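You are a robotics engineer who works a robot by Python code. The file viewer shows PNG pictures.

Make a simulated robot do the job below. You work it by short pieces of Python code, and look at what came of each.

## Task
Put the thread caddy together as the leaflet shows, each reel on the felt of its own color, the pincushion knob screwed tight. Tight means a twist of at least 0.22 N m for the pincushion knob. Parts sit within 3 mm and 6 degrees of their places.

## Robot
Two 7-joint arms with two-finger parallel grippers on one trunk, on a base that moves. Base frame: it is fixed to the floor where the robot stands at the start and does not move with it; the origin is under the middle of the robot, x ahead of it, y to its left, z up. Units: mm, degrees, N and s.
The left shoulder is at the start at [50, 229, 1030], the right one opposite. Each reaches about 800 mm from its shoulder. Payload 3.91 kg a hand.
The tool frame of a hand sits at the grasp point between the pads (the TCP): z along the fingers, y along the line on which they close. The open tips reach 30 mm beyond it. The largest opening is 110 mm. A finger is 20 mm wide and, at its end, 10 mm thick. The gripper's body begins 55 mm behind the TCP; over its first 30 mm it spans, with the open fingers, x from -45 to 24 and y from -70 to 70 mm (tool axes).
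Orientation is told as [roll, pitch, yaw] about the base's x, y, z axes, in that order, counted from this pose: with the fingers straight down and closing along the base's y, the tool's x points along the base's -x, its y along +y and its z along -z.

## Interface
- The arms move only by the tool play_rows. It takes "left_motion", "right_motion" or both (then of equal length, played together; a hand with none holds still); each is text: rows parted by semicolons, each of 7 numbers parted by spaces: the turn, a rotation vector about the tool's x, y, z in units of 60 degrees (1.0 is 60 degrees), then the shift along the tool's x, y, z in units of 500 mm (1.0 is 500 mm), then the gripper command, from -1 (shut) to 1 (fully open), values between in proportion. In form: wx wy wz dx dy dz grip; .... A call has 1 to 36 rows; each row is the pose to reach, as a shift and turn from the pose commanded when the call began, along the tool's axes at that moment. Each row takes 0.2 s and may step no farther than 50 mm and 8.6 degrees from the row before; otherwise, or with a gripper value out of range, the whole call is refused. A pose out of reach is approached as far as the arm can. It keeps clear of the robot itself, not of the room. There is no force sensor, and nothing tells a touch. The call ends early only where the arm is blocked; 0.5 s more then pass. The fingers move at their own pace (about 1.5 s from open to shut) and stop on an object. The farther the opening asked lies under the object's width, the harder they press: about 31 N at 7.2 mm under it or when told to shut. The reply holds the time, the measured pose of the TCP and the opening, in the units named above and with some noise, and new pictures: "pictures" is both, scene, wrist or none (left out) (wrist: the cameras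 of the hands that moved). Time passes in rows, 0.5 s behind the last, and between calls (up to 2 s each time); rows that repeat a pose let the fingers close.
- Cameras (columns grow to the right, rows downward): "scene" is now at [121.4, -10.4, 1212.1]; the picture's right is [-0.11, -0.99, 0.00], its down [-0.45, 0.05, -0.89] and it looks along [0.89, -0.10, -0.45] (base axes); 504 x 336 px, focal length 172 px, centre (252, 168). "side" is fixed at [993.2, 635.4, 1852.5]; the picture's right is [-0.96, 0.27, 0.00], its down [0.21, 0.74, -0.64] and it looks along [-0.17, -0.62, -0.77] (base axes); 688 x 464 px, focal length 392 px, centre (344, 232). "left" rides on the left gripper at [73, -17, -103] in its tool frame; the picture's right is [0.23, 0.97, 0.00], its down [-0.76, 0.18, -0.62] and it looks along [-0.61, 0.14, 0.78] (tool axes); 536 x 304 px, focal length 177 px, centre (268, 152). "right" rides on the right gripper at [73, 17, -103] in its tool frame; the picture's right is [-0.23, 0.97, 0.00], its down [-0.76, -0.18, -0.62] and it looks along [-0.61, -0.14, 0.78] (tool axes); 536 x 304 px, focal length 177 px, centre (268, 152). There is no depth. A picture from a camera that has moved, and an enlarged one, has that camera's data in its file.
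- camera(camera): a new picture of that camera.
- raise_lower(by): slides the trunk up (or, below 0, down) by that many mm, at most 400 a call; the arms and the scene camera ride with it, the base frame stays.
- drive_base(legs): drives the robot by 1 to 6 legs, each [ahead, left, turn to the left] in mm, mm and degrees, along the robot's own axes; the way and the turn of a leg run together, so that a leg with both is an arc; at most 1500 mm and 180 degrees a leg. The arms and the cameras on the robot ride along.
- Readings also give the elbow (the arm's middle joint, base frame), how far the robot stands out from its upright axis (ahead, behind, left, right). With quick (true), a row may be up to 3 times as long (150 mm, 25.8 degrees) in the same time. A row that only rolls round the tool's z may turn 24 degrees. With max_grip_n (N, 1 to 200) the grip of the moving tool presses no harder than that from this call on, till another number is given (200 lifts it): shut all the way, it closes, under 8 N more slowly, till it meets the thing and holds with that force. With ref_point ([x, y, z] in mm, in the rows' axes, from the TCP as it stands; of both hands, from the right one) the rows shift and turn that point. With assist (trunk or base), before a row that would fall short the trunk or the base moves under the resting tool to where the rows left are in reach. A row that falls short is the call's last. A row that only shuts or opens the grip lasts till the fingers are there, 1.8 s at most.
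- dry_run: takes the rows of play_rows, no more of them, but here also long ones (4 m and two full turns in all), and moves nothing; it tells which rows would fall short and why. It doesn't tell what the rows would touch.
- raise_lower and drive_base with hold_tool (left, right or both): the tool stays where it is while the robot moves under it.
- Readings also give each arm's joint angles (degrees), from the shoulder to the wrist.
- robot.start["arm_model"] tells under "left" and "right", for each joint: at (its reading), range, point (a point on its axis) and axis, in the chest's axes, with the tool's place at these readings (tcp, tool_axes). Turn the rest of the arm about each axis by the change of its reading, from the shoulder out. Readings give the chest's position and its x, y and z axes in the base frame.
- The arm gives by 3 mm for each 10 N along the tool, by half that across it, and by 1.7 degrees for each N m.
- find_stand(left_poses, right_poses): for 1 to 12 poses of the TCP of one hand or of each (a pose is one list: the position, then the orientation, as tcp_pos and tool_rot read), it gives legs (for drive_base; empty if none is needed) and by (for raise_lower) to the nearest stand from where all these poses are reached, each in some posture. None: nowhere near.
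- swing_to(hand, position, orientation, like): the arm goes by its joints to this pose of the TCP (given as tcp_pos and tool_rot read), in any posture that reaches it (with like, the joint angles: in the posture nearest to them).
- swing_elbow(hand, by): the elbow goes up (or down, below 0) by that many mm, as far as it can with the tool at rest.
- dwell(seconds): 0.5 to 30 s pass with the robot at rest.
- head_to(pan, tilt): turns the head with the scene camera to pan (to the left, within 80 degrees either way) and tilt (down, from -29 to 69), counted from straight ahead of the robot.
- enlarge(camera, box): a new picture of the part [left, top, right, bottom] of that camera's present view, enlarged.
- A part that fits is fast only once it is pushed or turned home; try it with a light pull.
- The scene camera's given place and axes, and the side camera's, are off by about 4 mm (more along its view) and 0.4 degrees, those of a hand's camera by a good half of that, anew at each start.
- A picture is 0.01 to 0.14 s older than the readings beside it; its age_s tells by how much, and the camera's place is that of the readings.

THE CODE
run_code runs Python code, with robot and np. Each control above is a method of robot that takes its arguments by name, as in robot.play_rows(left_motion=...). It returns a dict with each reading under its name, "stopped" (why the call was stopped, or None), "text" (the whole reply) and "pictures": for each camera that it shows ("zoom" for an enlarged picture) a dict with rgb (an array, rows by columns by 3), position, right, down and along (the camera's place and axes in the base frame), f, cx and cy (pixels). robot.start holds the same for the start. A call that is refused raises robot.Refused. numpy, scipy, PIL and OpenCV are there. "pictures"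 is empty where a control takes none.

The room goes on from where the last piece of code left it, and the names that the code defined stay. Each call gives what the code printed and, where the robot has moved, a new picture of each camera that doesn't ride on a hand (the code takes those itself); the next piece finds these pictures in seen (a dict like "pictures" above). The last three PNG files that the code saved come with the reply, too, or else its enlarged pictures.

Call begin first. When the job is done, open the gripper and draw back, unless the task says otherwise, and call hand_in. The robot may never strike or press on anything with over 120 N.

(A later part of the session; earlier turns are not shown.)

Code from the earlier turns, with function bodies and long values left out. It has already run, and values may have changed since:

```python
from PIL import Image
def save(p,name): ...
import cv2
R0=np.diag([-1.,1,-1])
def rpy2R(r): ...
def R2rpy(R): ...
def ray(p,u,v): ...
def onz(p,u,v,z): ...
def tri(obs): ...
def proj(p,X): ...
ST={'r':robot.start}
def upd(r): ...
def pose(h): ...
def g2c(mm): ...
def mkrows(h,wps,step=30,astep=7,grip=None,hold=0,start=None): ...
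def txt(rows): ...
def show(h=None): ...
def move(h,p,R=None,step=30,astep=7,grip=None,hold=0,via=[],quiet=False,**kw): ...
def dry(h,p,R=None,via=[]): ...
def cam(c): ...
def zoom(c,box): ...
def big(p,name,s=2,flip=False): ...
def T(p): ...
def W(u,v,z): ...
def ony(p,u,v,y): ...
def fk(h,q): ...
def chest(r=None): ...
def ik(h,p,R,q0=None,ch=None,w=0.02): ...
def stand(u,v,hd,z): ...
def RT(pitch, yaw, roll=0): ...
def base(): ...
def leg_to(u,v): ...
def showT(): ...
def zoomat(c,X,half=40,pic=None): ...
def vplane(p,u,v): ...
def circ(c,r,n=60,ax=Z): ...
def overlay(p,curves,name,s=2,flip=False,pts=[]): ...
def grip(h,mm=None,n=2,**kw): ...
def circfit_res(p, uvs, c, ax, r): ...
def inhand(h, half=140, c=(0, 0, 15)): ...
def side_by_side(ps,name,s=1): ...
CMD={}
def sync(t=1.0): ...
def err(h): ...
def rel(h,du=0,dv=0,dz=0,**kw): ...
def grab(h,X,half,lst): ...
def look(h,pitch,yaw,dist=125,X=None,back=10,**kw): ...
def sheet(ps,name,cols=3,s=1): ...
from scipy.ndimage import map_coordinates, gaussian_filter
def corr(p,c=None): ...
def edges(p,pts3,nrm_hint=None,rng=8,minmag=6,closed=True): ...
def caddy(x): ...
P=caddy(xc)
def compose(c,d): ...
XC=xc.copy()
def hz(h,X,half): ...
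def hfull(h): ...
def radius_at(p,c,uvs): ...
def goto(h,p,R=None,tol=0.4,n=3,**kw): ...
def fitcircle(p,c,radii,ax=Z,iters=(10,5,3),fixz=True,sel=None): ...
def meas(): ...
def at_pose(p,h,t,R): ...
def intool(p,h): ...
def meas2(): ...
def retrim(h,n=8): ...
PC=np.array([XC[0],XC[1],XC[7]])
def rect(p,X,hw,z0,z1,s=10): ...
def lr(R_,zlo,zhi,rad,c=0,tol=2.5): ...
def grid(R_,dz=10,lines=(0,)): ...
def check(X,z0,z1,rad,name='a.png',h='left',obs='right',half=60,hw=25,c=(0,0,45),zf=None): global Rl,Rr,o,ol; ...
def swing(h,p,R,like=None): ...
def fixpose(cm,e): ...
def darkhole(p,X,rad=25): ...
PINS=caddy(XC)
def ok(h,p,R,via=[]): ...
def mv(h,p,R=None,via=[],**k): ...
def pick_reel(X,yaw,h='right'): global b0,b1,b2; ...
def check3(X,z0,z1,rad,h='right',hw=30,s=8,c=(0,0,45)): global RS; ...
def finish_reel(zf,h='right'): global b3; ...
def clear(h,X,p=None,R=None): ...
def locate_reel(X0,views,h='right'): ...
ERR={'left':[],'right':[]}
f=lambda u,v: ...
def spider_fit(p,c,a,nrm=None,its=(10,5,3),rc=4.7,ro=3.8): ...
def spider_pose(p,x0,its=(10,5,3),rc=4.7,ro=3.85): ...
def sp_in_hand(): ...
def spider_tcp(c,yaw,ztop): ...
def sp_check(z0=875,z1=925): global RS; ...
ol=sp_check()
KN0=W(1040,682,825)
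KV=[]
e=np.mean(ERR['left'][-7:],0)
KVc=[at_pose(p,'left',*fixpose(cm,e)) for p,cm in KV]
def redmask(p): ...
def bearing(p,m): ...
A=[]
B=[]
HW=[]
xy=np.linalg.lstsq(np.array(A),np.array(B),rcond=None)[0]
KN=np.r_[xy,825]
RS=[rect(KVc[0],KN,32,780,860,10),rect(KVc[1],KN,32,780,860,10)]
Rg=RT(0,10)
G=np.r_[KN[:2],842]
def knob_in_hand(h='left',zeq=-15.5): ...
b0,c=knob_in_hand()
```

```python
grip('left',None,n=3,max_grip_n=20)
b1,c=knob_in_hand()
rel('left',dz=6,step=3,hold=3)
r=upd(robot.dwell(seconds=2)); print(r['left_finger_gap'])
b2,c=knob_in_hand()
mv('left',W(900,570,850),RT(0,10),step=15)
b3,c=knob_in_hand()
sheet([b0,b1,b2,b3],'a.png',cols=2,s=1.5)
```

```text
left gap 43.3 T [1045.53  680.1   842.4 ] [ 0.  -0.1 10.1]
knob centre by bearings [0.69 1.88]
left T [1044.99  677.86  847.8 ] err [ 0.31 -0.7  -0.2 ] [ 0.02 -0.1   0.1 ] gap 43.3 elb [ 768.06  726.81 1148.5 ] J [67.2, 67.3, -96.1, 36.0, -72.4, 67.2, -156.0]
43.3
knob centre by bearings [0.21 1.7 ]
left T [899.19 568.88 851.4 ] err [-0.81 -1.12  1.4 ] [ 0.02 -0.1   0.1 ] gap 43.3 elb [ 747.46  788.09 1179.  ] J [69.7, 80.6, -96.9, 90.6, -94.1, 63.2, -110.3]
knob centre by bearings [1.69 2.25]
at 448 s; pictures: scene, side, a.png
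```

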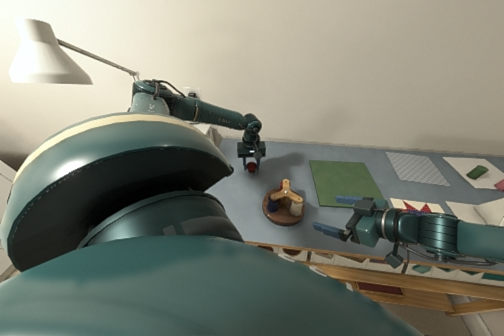

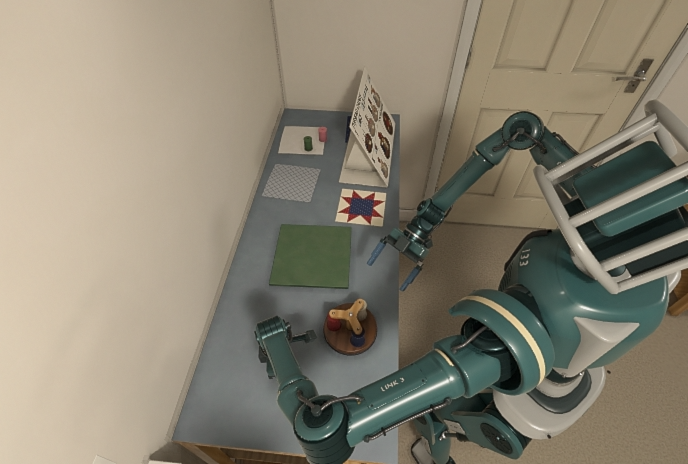

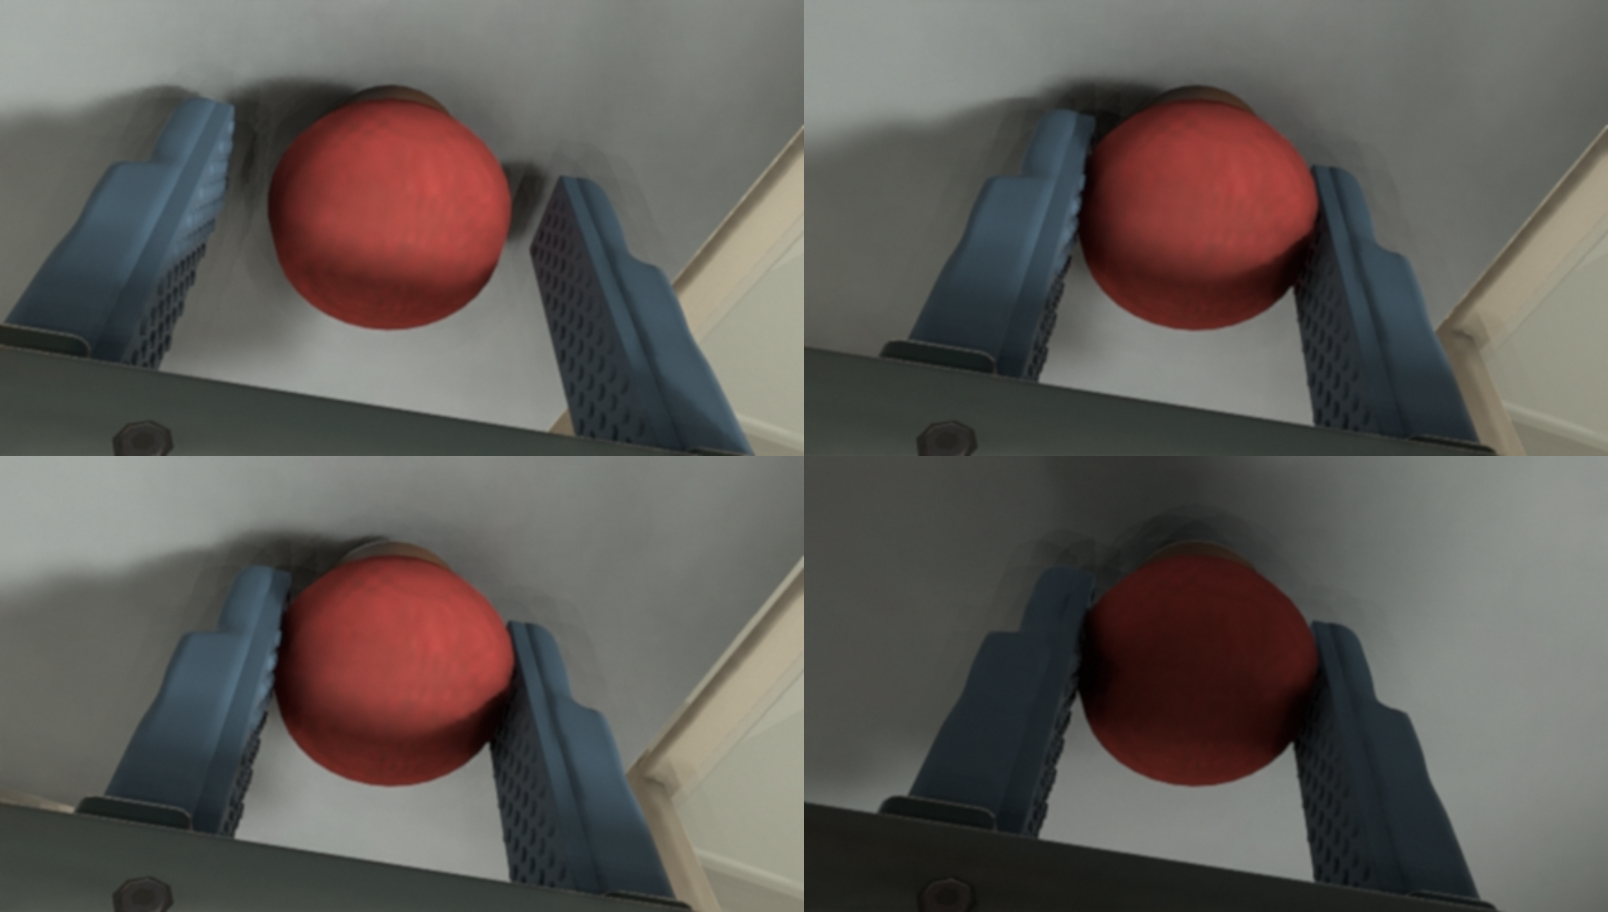

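```python
ERR['left']=[]
mv('left',np.r_[PC[:2],968],RT(0,45),via=[(W(860,540,968),RT(0,20))],step=15,astep=4)
mv('left',np.r_[PC[:2],956],RT(0,45),step=5)
def kn_view(z0=880,z1=945):
    o=hz('right',np.r_[PC[:2],(z0+z1)/2],50); return rect(o,PC,26,z0,z1,8)
RS=[]
for yaw in (45,90,135,180,225):
    mv('left',CMD['left'][0],RT(0,yaw),astep=12,quiet=True,hold=2); R_=kn_view(); RS.append(R_)
    print(yaw,'post',lr(R_,895,900,3.9,0.5),'neck',lr(R_,915,920,15.8,0.5,3),ST['r']['left_joint angles'])
print(np.mean(ERR['left'],0))
sheet([grid(R_,lines=(-15.8,0,15.8)) for R_ in RS],'a.png',cols=3)
```

```text
left T [733.52 430.54 969.  ] err [ 2.12 -1.54  1.  ] [ 0.21 -0.07  0.1 ] gap 43.3 elb [ 774.81  729.05 1185.9 ] J [79.6, 68.7, -88.4, 121.7, -97.5, 85.2, -33.3]
left T [732.6  432.97 956.8 ] err [1.2  0.89 0.8 ] [ 0.14 -0.    0.  ] gap 43.3 elb [ 774.99  724.63 1183.5 ] J [78.2, 68.5, -89.1, 121.3, -99.0, 83.7, -33.4]
45 post [0.38 6.25] neck [ 1.19 31.38] [78.2, 68.5, -89.1, 121.3, -99.0, 83.7, -33.4]
90 post [0.38 6.25] neck [ 1.25 31.25] [75.5, 68.6, -86.3, 121.2, -99.4, 84.3, 11.4]
135 post [0.31 6.38] neck [ 1.25 31.25] [73.6, 68.5, -84.8, 121.2, -100.2, 84.3, 56.3]
180 post [0.31 6.38] neck [ 0.38 31.25] [75.5, 68.7, -86.0, 121.4, -99.3, 84.7, 101.5]
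225 post [0.38 6.25] neck [ 0.19 31.12] [72.8, 68.7, -83.0, 121.4, -99.9, 85.5, 146.3]
[ 1.59 -0.18  0.2   0.05  0.06  0.06]
at 460 s; pictures: scene, side, a.png
```

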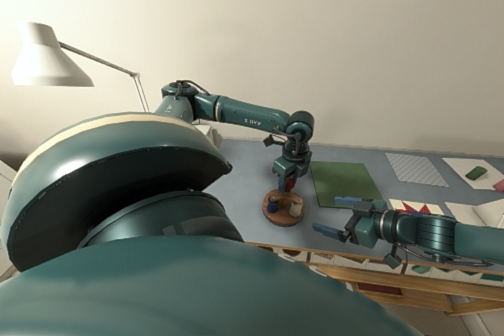

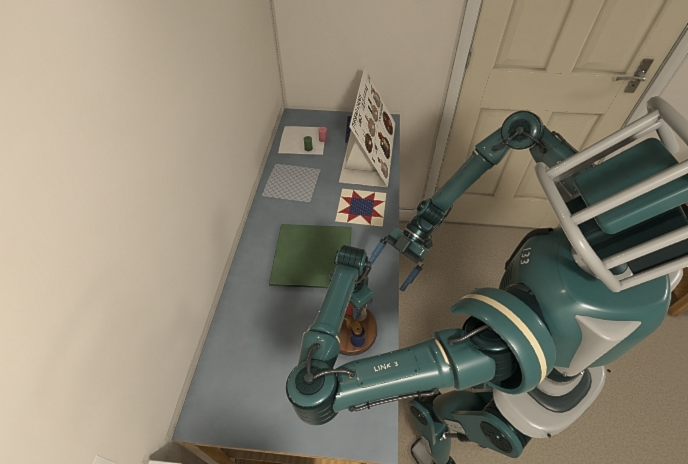

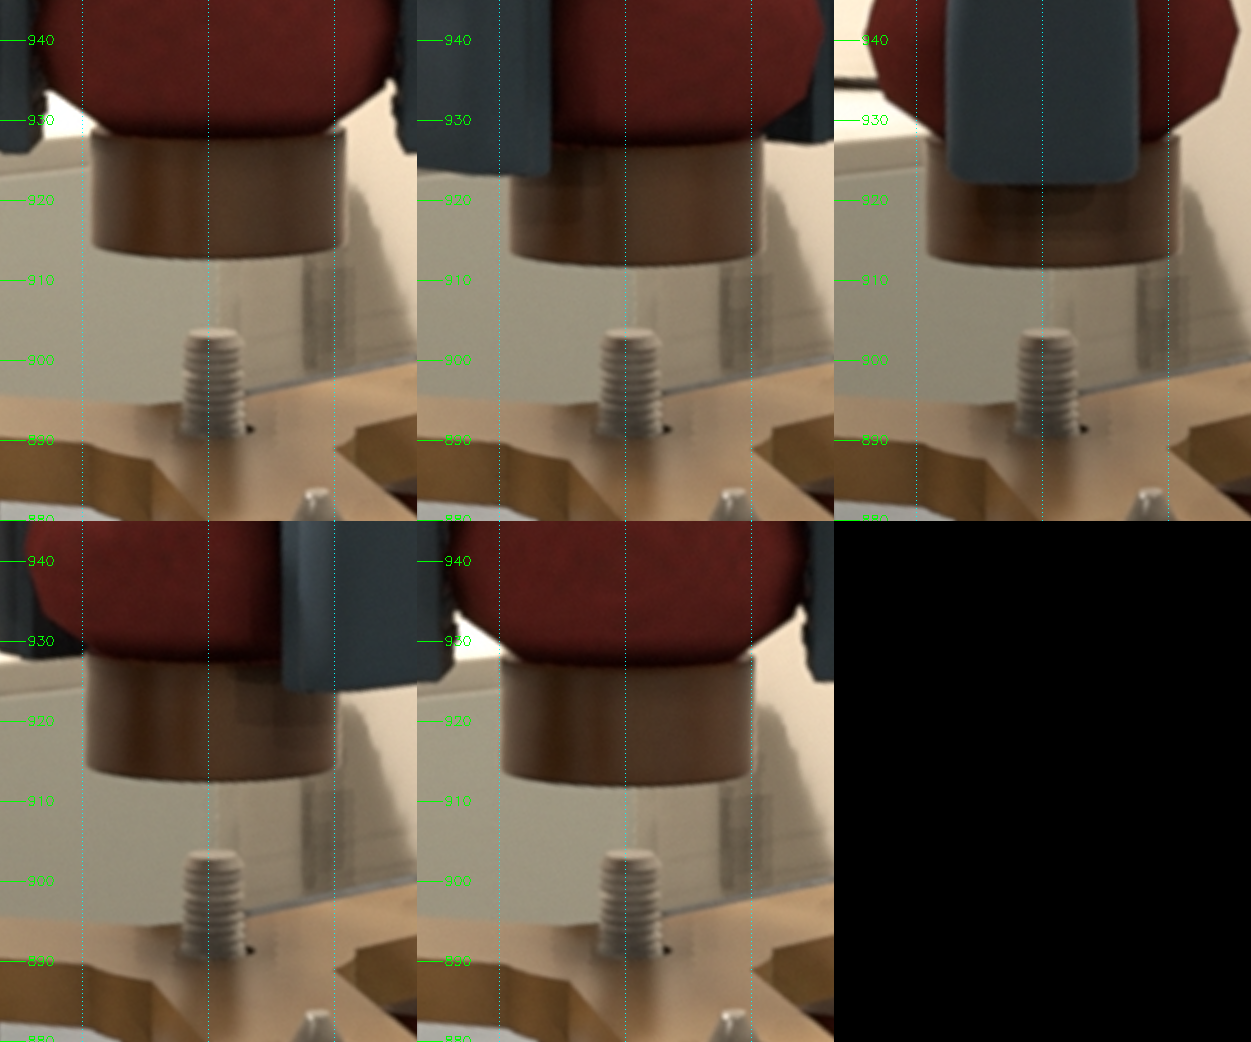

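```python
mv('left',CMD['left'][0]+[0,0,-4],RT(0,235),astep=12,hold=2)
pa=zoomat('scene',PC+[0,0,8],42); Ra=rect(pa,PC,30,875,950,8); print(T(Ra['rt']))
pb=zoomat('side',PC+[0,0,8],57); Rb=rect(pb,PC,30,875,950,8); print(T(Rb['rt']))
Image.fromarray(np.hstack([grid(R_,lines=(-15.8,0,15.8)) for R_ in (Ra,Rb)])).save('a.png')
ol=at_pose(inhand('left',150,(0,0,60)),'left',*CMD['left'])
P=caddy(XC)
overlay(ol,[circ([*P[k,:2],891.5],3.9) for k in range(3)]+[circ([*P[k,:2],891.5],11.7) for k in range(3)],'b.png',pts=[[*P[k,:2],895.5] for k in range(3)])
```

```text
Traceback (most recent call last):
  File "code90", line 2, in <module>
    mv('left',CMD['left'][0]+[0,0,-4],RT(0,235),astep=12,hold=2)
    ~~^^^^^^^^^^^^^^^^^^^^^^^^^^^^^^^^^^^^^^^^^^^^^^^^^^^^^^^^^^
  File "code61", line 5, in mv
    r=_mv(h,p,R,via=via,**k); pm,Rm=pose(h);pc,Rc=CMD[h]
  File "code35", line 14, in mv
    r=upd(robot.play_rows(**{h+'_motion':txt(rows)},**kw))
          ~~~~~~~~~~~~~~~^^^^^^^^^^^^^^^^^^^^^^^^^^^^^^^^
Refused: row 1 steps farther than a row can; nothing moved
at 460 s; pictures: scene, side
```

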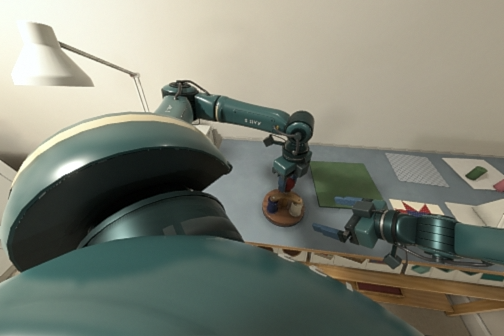

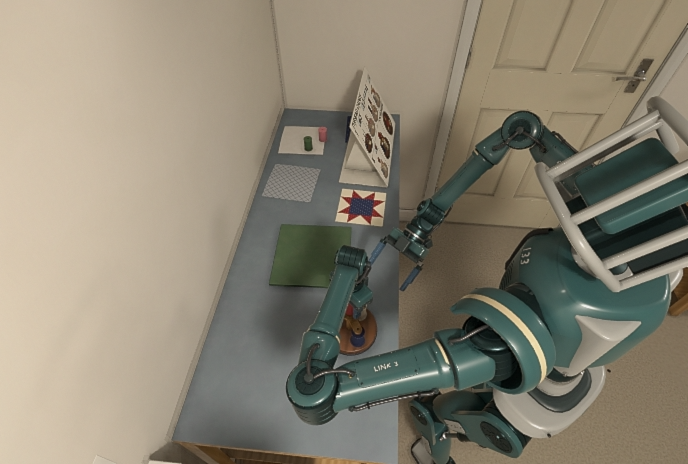

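```python
mv('left',CMD['left'][0]+[0,0,-4],RT(0,235),astep=6,hold=2)
def cross_views():
    pa=zoomat('scene',PC+[0,0,8],42); Ra=rect(pa,PC,30,875,950,8); print(T(Ra['rt']))
    Rb=kn_view(875,950)
    Image.fromarray(np.hstack([grid(R_,lines=(-15.8,0,15.8)) for R_ in (Ra,Rb)])).save('a.png')
    ol=at_pose(inhand('left',150,(0,0,60)),'left',*CMD['left'])
    P=caddy(XC)
    overlay(ol,[circ([*P[k,:2],891.5],3.9) for k in range(3)]+[circ([*P[k,:2],891.5],11.7) for k in range(3)],'b.png',pts=[[*P[k,:2],895.5] for k in range(3)])
    return ol
ol=cross_views()
```

```text
left T [734.34 433.74 952.1 ] err [2.94 1.66 0.1 ] [-0.08  0.06  0.  ] gap 43.3 elb [ 770.23  728.71 1171.1 ] J [71.8, 68.6, -82.6, 121.3, -100.5, 85.2, 156.2]
[-0.22 -0.98  0.  ]
at 461 s; pictures: scene, side, a.png, b.png
```

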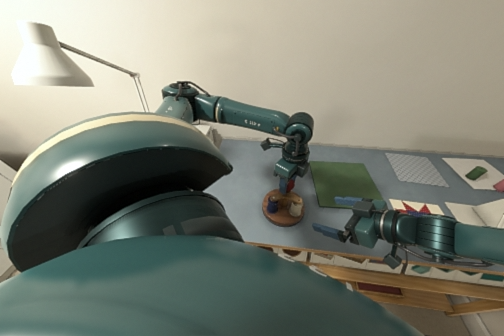

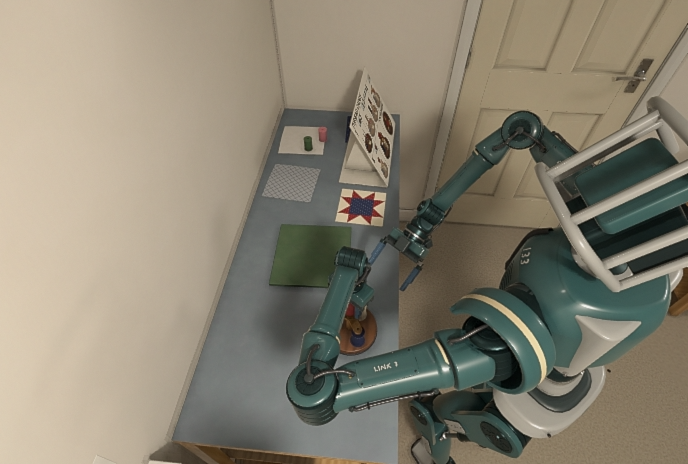

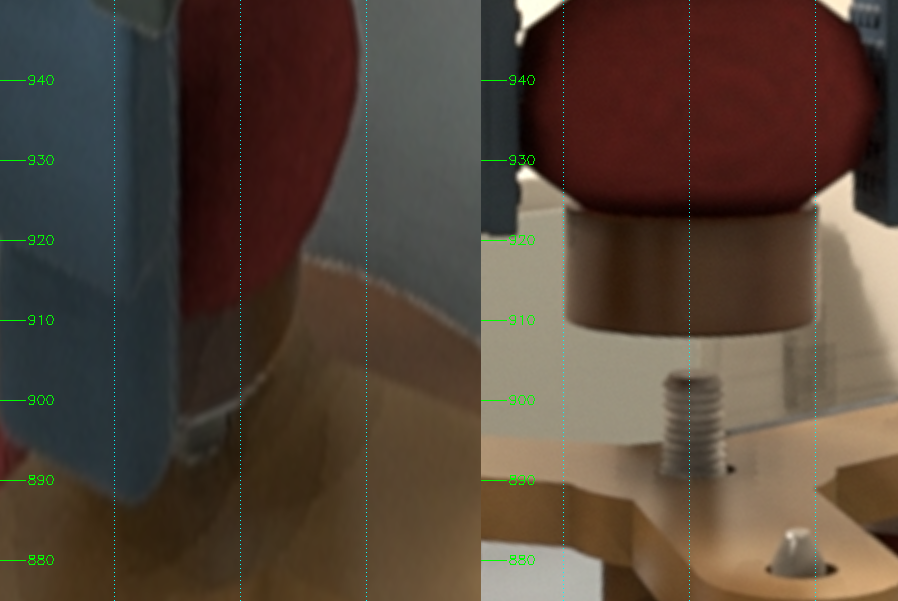

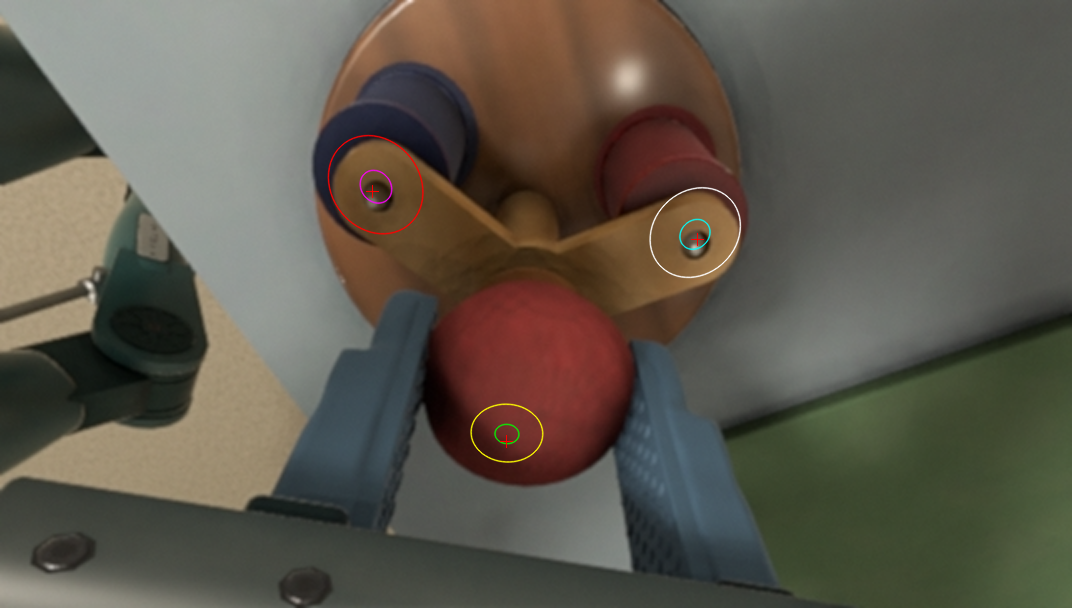

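```python
def pin_offsets(ol,sel=(1,2)):
    out=[]
    for k in sel:
        c,m=fitcircle(ol,np.r_[P[k,:2],891.5],[3.9],iters=(7,4,3)); out.append(T(c-np.r_[P[k,:2],891.5])[:2])
    return np.array(out)
P=caddy(XC)
print(pin_offsets(ol))
rel('left',du=-1.3,dv=-1.5,dz=-1,step=1,hold=2)
ol=cross_views(); print(pin_offsets(ol), 'cmd-PC',T(CMD['left'][0]-PC))
```

```text
[[-0.66 -2.17]
 [-0.45 -2.85]]
left T [730.38 430.63 950.3 ] err [ 0.29  0.05 -0.7 ] [0. 0. 0.] gap 43.3 elb [ 769.3  724.4 1168.1] J [71.7, 68.2, -82.7, 121.4, -100.7, 85.1, 156.6]
[-0.22 -0.98  0.  ]
[[-0.06 -2.43]
 [ 0.3  -2.98]] cmd-PC [-1.3  -1.5  47.79]
at 462 s; pictures: scene, side, a.png, b.png
```

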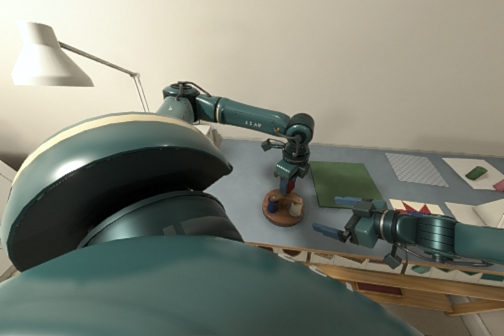

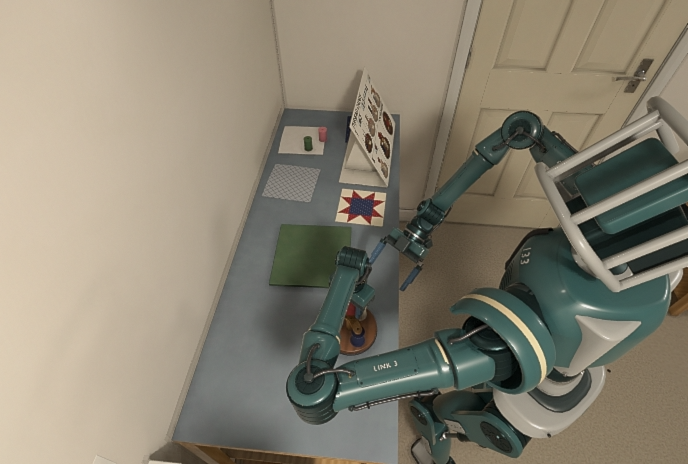

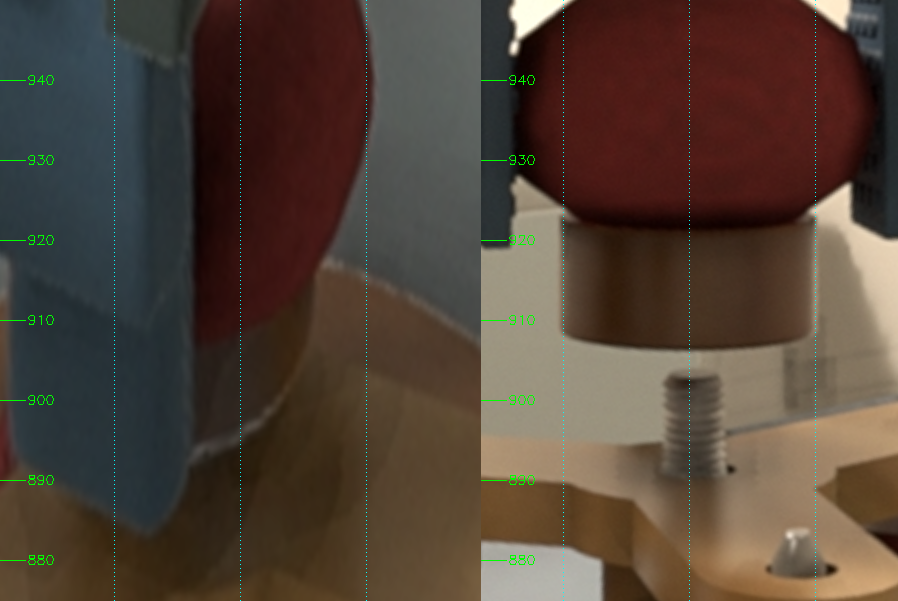

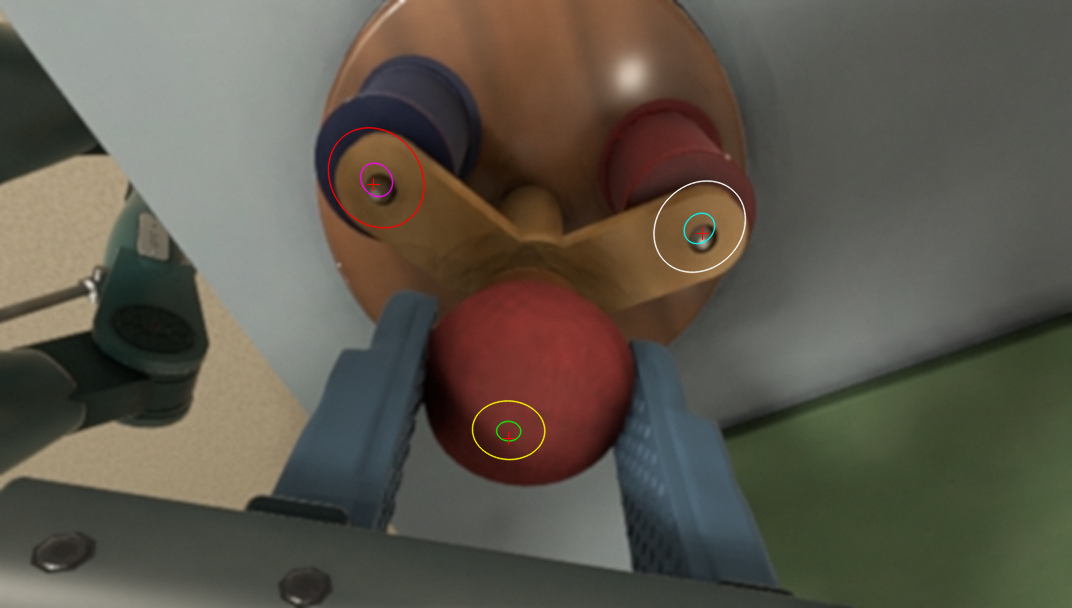

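```python
def neck():
    """lateral centre of the neck and height of its lower front edge, from the right camera"""
    R_=kn_view(880,945); im=gaussian_filter(R_['im'].astype(float).mean(2),1.5); a=R_['a']; zz=R_['zz']
    m=((a>-12)&(a<-7))|((a>8)&(a<12)); pr=im[:,m].mean(1); g=np.gradient(pr)
    k=np.where((zz>886)&(zz<915))[0]
    dark=pr[(zz>905)&(zz<915)].min()
    j=k[np.argmax(g[k])]
    zb=zz[j]
    return R_,round(float(zb),2),lr(R_,zb+3,zb+7,15.7,0.5,3)
rel('left',du=0.4,dv=-0.35,dz=-1,step=1,quiet=True)
RS=[]
for i in range(6):
    rel('left',dz=-1.5,step=0.75,quiet=True,hold=1)
    R_,zb,c=neck(); RS.append(R_); print('cmd z',round(CMD['left'][0][2],1),'foot',zb,'cmd-foot',round(CMD['left'][0][2]-zb,1),c,'err',err('left')[0],ST['r']['left_finger_gap'])
    if i==0: d0=CMD['left'][0][2]-zb
    if CMD['left'][0][2]-zb<d0-1.6: break
sheet([grid(R_,lines=(-15.8,0,15.8)) for R_ in RS],'a.png',cols=3)
```

```text
cmd z 948.5 foot 904.25 cmd-foot 44.2 [ 0.5 31.5] err [0.45 0.61 0.3 ] 43.3
cmd z 947.0 foot 902.75 cmd-foot 44.2 [ 0.94 31.38] err [ 1.34  0.52 -0.3 ] 43.3
cmd z 945.5 foot 901.38 cmd-foot 44.1 [ 0.94 31.38] err [0.68 0.27 0.3 ] 43.3
cmd z 944.0 foot 899.0 cmd-foot 45.0 [ 0.88 31.5 ] err [ 1.06  0.42 -0.1 ] 43.3
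cmd z 942.5 foot 897.62 cmd-foot 44.9 [ 0.94 31.38] err [1.76 0.26 0.5 ] 43.3
cmd z 941.0 foot 896.12 cmd-foot 44.9 [ 0.88 31.5 ] err [ 0.32 -0.18  0.2 ] 43.3
at 467 s; pictures: scene, side, a.png
```

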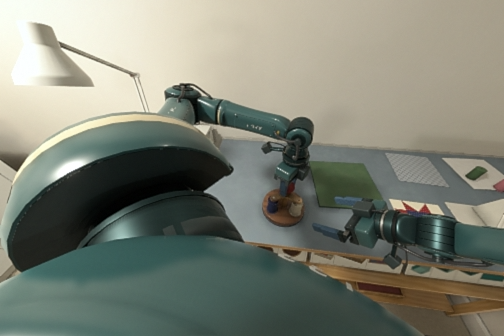

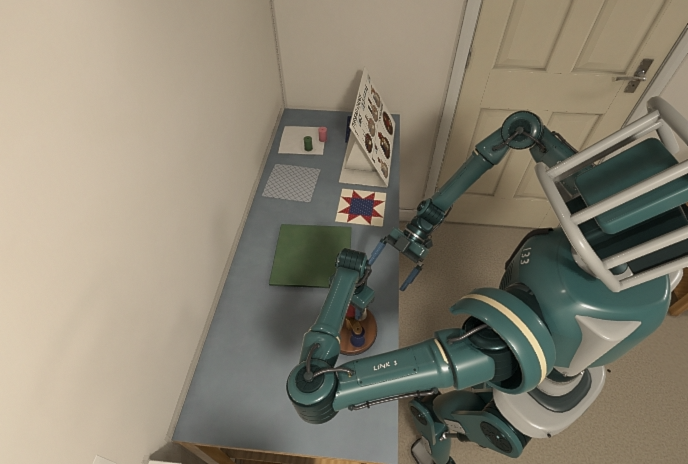

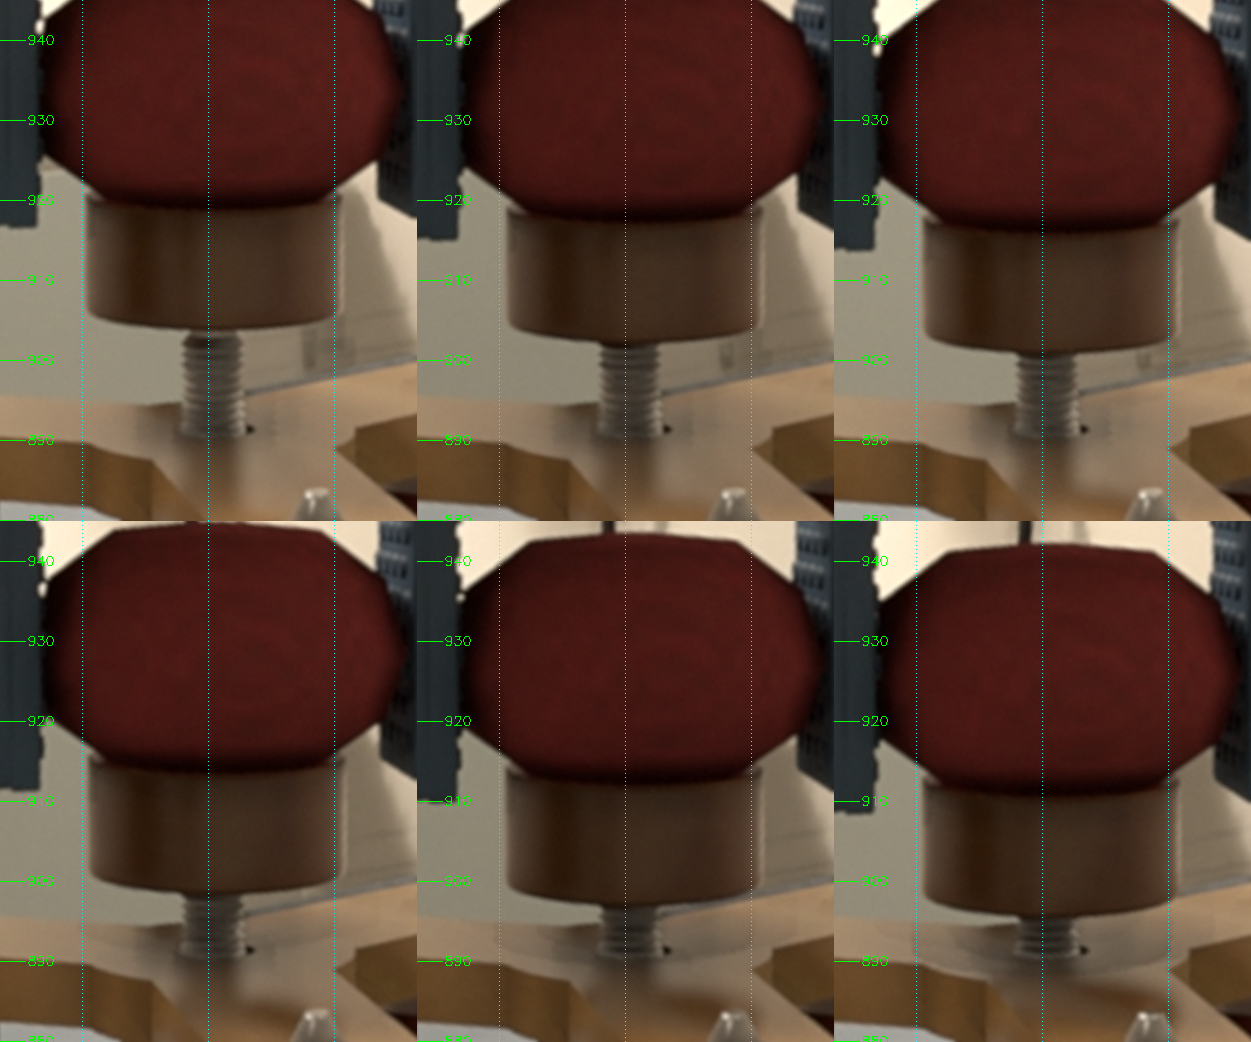

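```python
def knob_top():
    R_=kn_view(880,950); im=gaussian_filter(R_['im'].astype(float).mean(2),1.5); a=R_['a']; zz=R_['zz']
    m=(a>2)&(a<8); g=np.gradient(im[:,m].mean(1)); k=np.where((zz>928)&(zz<948))[0]; j=k[np.argmin(g[k])]
    w=-g[j-4:j+5]; return R_,round(float((zz[j-4:j+5]*w).sum()/w.sum()),2)
RS=[]; R_,zt=knob_top(); d0=CMD['left'][0][2]-zt; print(zt,d0)
for i in range(6):
    rel('left',dz=-1.0,step=0.5,quiet=True,hold=1)
    R_,zt=knob_top(); RS.append(R_); print('cmd z',round(CMD['left'][0][2],1),'top',zt,'cmd-top',round(CMD['left'][0][2]-zt,2),'err',err('left')[0],ST['r']['left_finger_gap'])
    if CMD['left'][0][2]-zt<d0-1.4: break
sheet([grid(R_,lines=(-15.8,0,15.8)) for R_ in RS],'a.png',cols=3)
```

```text
942.1 -1.1000000000000227
cmd z 940.0 top 940.91 cmd-top -0.91 err [ 0.95  0.7  -0.6 ] 43.3
cmd z 939.0 top 939.37 cmd-top -0.37 err [0.91 1.64 0.3 ] 43.3
cmd z 938.0 top 939.39 cmd-top -1.39 err [0.91 1.64 1.3 ] 43.3
cmd z 937.0 top 939.39 cmd-top -2.39 err [0.91 1.64 2.3 ] 43.3
cmd z 936.0 top 939.38 cmd-top -3.38 err [0.95 1.55 3.3 ] 43.3
at 470 s; pictures: scene, side, a.png
```

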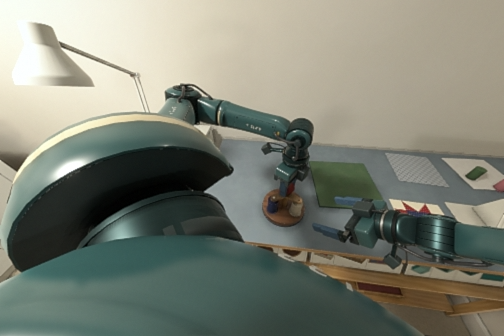

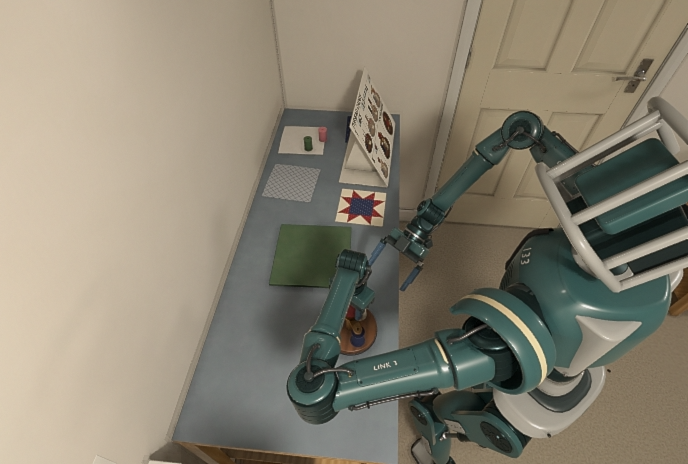

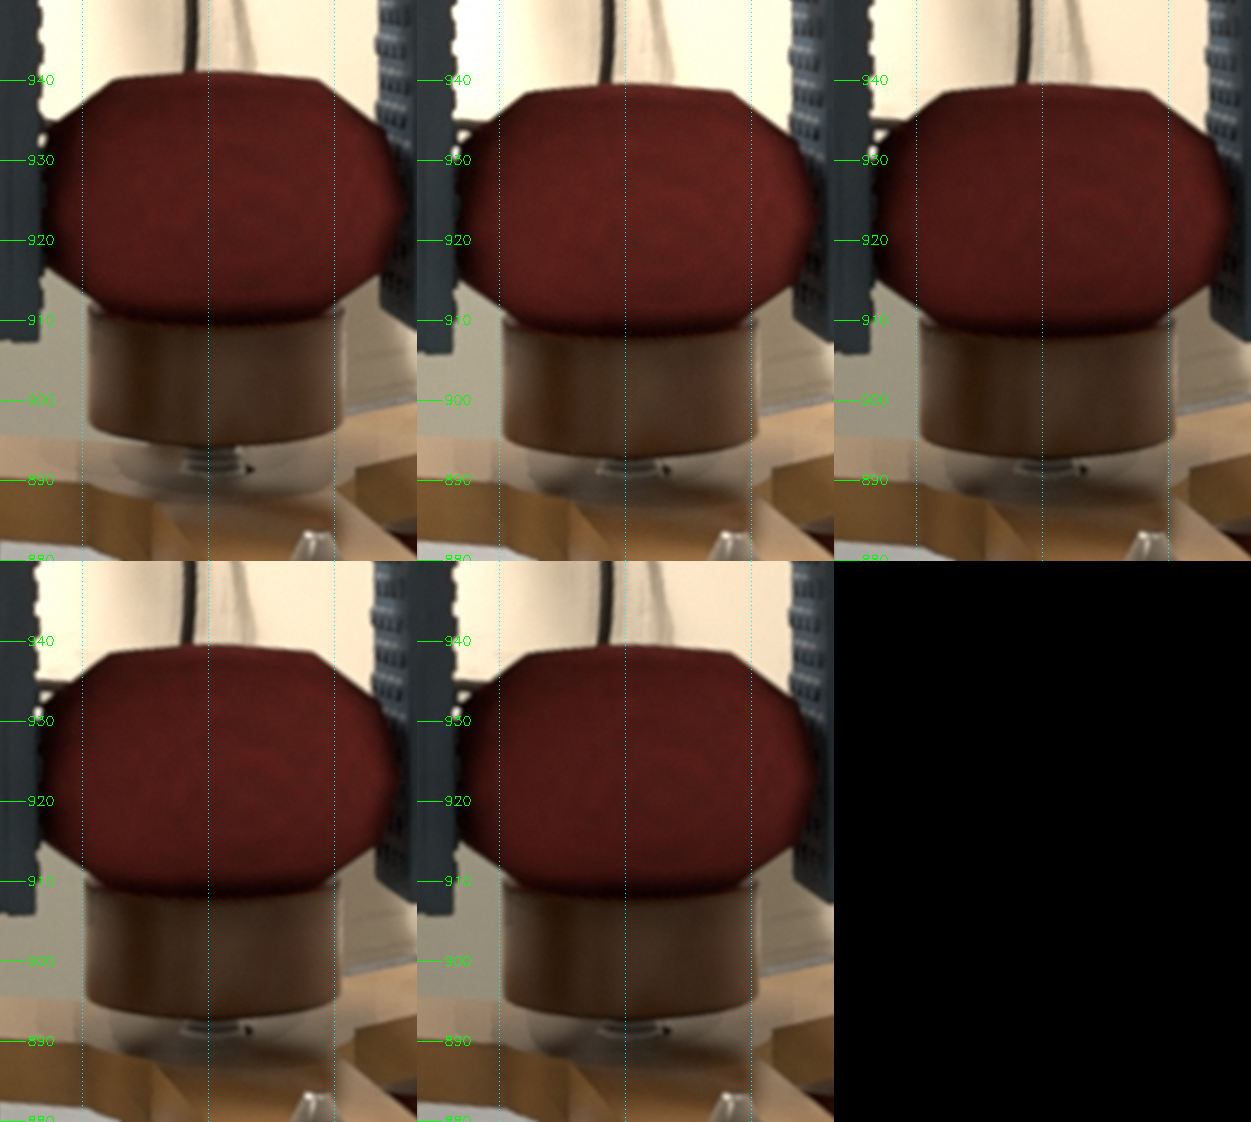

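```python
def base_patch():
    o=hz('right',np.r_[PINS[0,:2],880],45); R_=rect(o,PINS[0],22,872,897,10); return R_['im']
BP0=base_patch()
def base_turn():
    b=base_patch(); g=lambda im: cv2.Sobel(gaussian_filter(im.astype(np.float32).mean(2),1.5),cv2.CV_32F,1,0)
    t=g(BP0)[20:-20,90:-90]; res=cv2.matchTemplate(g(b),t,cv2.TM_CCOEFF_NORMED); _,mx,_,loc=cv2.minMaxLoc(res)
    return round((loc[0]-90)/10,1),round(mx,2)
YAW=235
def turn(d,dz=0,astep=8,hold=2):
    global YAW
    YAW+=d; mv('left',CMD['left'][0]+[0,0,dz],RT(0,YAW),astep=astep,hold=hold,quiet=True)
def status():
    R_,zt=knob_top(); e=err('left')
    print('yaw',YAW,'cmd z',round(CMD['left'][0][2],1),'top',zt,'err',e[0],e[1],'J7',ST['r']['left_joint angles'][6],'gap',ST['r']['left_finger_gap'],'base shift',base_turn()); return R_,zt
rel('left',dz=1,quiet=True)
RS=[]
for i in range(5):
    turn(-60); R_,zt=status(); RS.append(R_)
    if abs(err('left')[1][2])>0.7 or abs(base_turn()[0])>1.5: break
    rel('left',dz=float(np.clip(zt-2.6-CMD['left'][0][2],-1,0)),quiet=True)
sheet([grid(R_,lines=(-15.8,0,15.8)) for R_ in RS],'a.png',cols=3)
```

```text
yaw 175 cmd z 937.0 top 939.22 err [0.67 1.98 2.1 ] [ 0.1  -0.01 -0.1 ] J7 96.8 gap 43.3 base shift (-0.1, 0.97)
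yaw 115 cmd z 936.6 top 937.65 err [-0.91  0.53  2.68] [ 0.04 -0.09  0.1 ] J7 36.8 gap 43.3 base shift (0.0, 0.96)
yaw 55 cmd z 935.6 top 938.75 err [-0.47  0.48  3.48] [ 0.25 -0.17  0.3 ] J7 -22.7 gap 43.3 base shift (0.1, 0.97)
yaw -5 cmd z 935.6 top 938.59 err [ 2.64 -0.37  1.58] [0.  0.  0.1] J7 -82.9 gap 43.3 base shift (0.0, 0.96)
yaw -65 cmd z 935.6 top 944.01 err [ 2.24 -0.74  1.38] [ 0.04 -0.09  0.1 ] J7 -142.6 gap 43.3 base shift (0.0, 0.9)
at 484 s; pictures: scene, side, a.png
```

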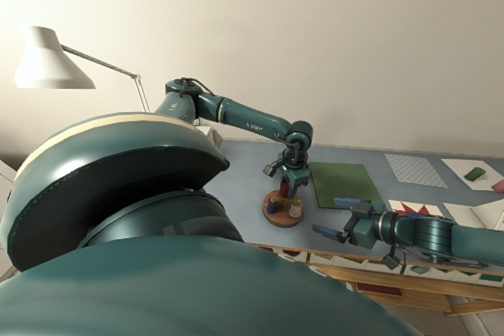

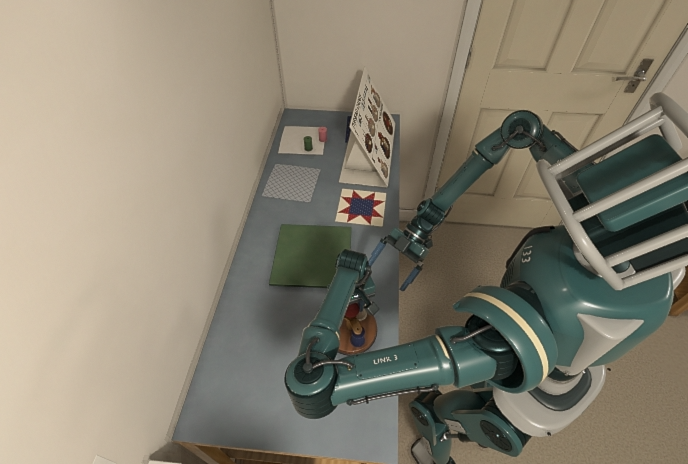

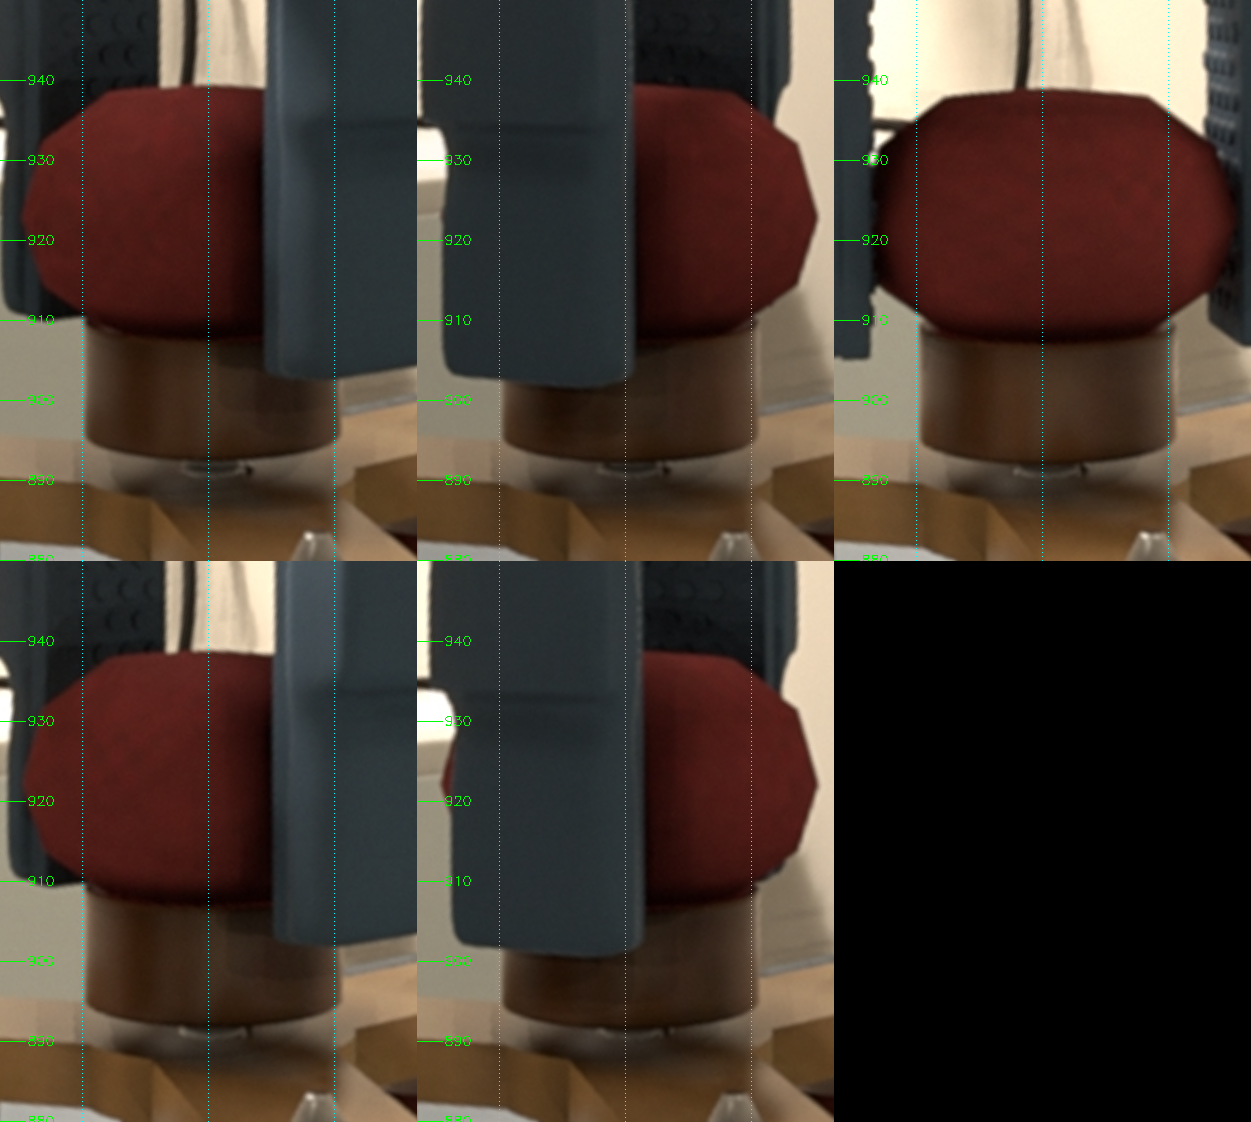

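```python
def regrip(F=20,yaw0=235):
    global YAW
    rel('left',dz=1.2,quiet=True)
    grip('left',60,n=3)
    while YAW<yaw0:
        d=min(150,yaw0-YAW); turn(d,astep=15,hold=0)
    rel('left',quiet=True)
    R_,zt=knob_top(); print('free knob top',zt)
    mv('left',np.r_[CMD['left'][0][:2],zt-1.0],quiet=True)
    grip('left',None,n=3,max_grip_n=F)
    return zt
zt=regrip()
rel('left',dz=2.5,step=1,quiet=True,hold=2); print('light pull:'); status()
rel('left',dz=-3.5,step=1,quiet=True)
RS=[]
for i in range(5):
    turn(-60,dz=-0.21); R_,zt=status(); RS.append(R_)
    if abs(err('left')[1][2])>0.7 or abs(base_turn()[0])>1.5: break
sheet([grid(R_,lines=(-15.8,0,15.8)) for R_ in RS],'a.png',cols=3)
```

```text
left gap 59.5 T [732.83 429.53 937.1 ] [  0.1   0.  -64.9]
free knob top 938.38
left gap 45.3 T [731.04 430.02 938.6 ] [   0.2   -0.2 -125.2]
light pull:
yaw 235 cmd z 939.9 top 938.37 err [ 0.57  0.02 -1.28] [-0.36  0.01 -0.2 ] J7 156.2 gap 45.3 base shift (-0.1, 0.98)
yaw 175 cmd z 936.2 top 938.22 err [-0.67  0.73  1.93] [0.03 0.3  0.1 ] J7 96.6 gap 45.3 base shift (0.0, 0.97)
yaw 115 cmd z 936.0 top 936.48 err [-0.01  2.37  2.94] [ 0.22 -0.01  0.4 ] J7 37.0 gap 45.3 base shift (0.0, 0.95)
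yaw 55 cmd z 935.7 top 937.73 err [1.03 1.9  2.15] [ 0.41 -0.29  0.3 ] J7 -22.8 gap 44.9 base shift (0.0, 0.98)
yaw -5 cmd z 935.5 top 937.5 err [1.9  0.74 1.76] [ 0.07 -0.31  0.3 ] J7 -82.6 gap 44.9 base shift (0.1, 0.96)
yaw -65 cmd z 935.3 top 943.29 err [ 1.75 -0.28  1.17] [-0.1  -0.27  0.  ] J7 -142.7 gap 44.9 base shift (0.0, 0.89)
at 506 s; pictures: scene, side, a.png
```

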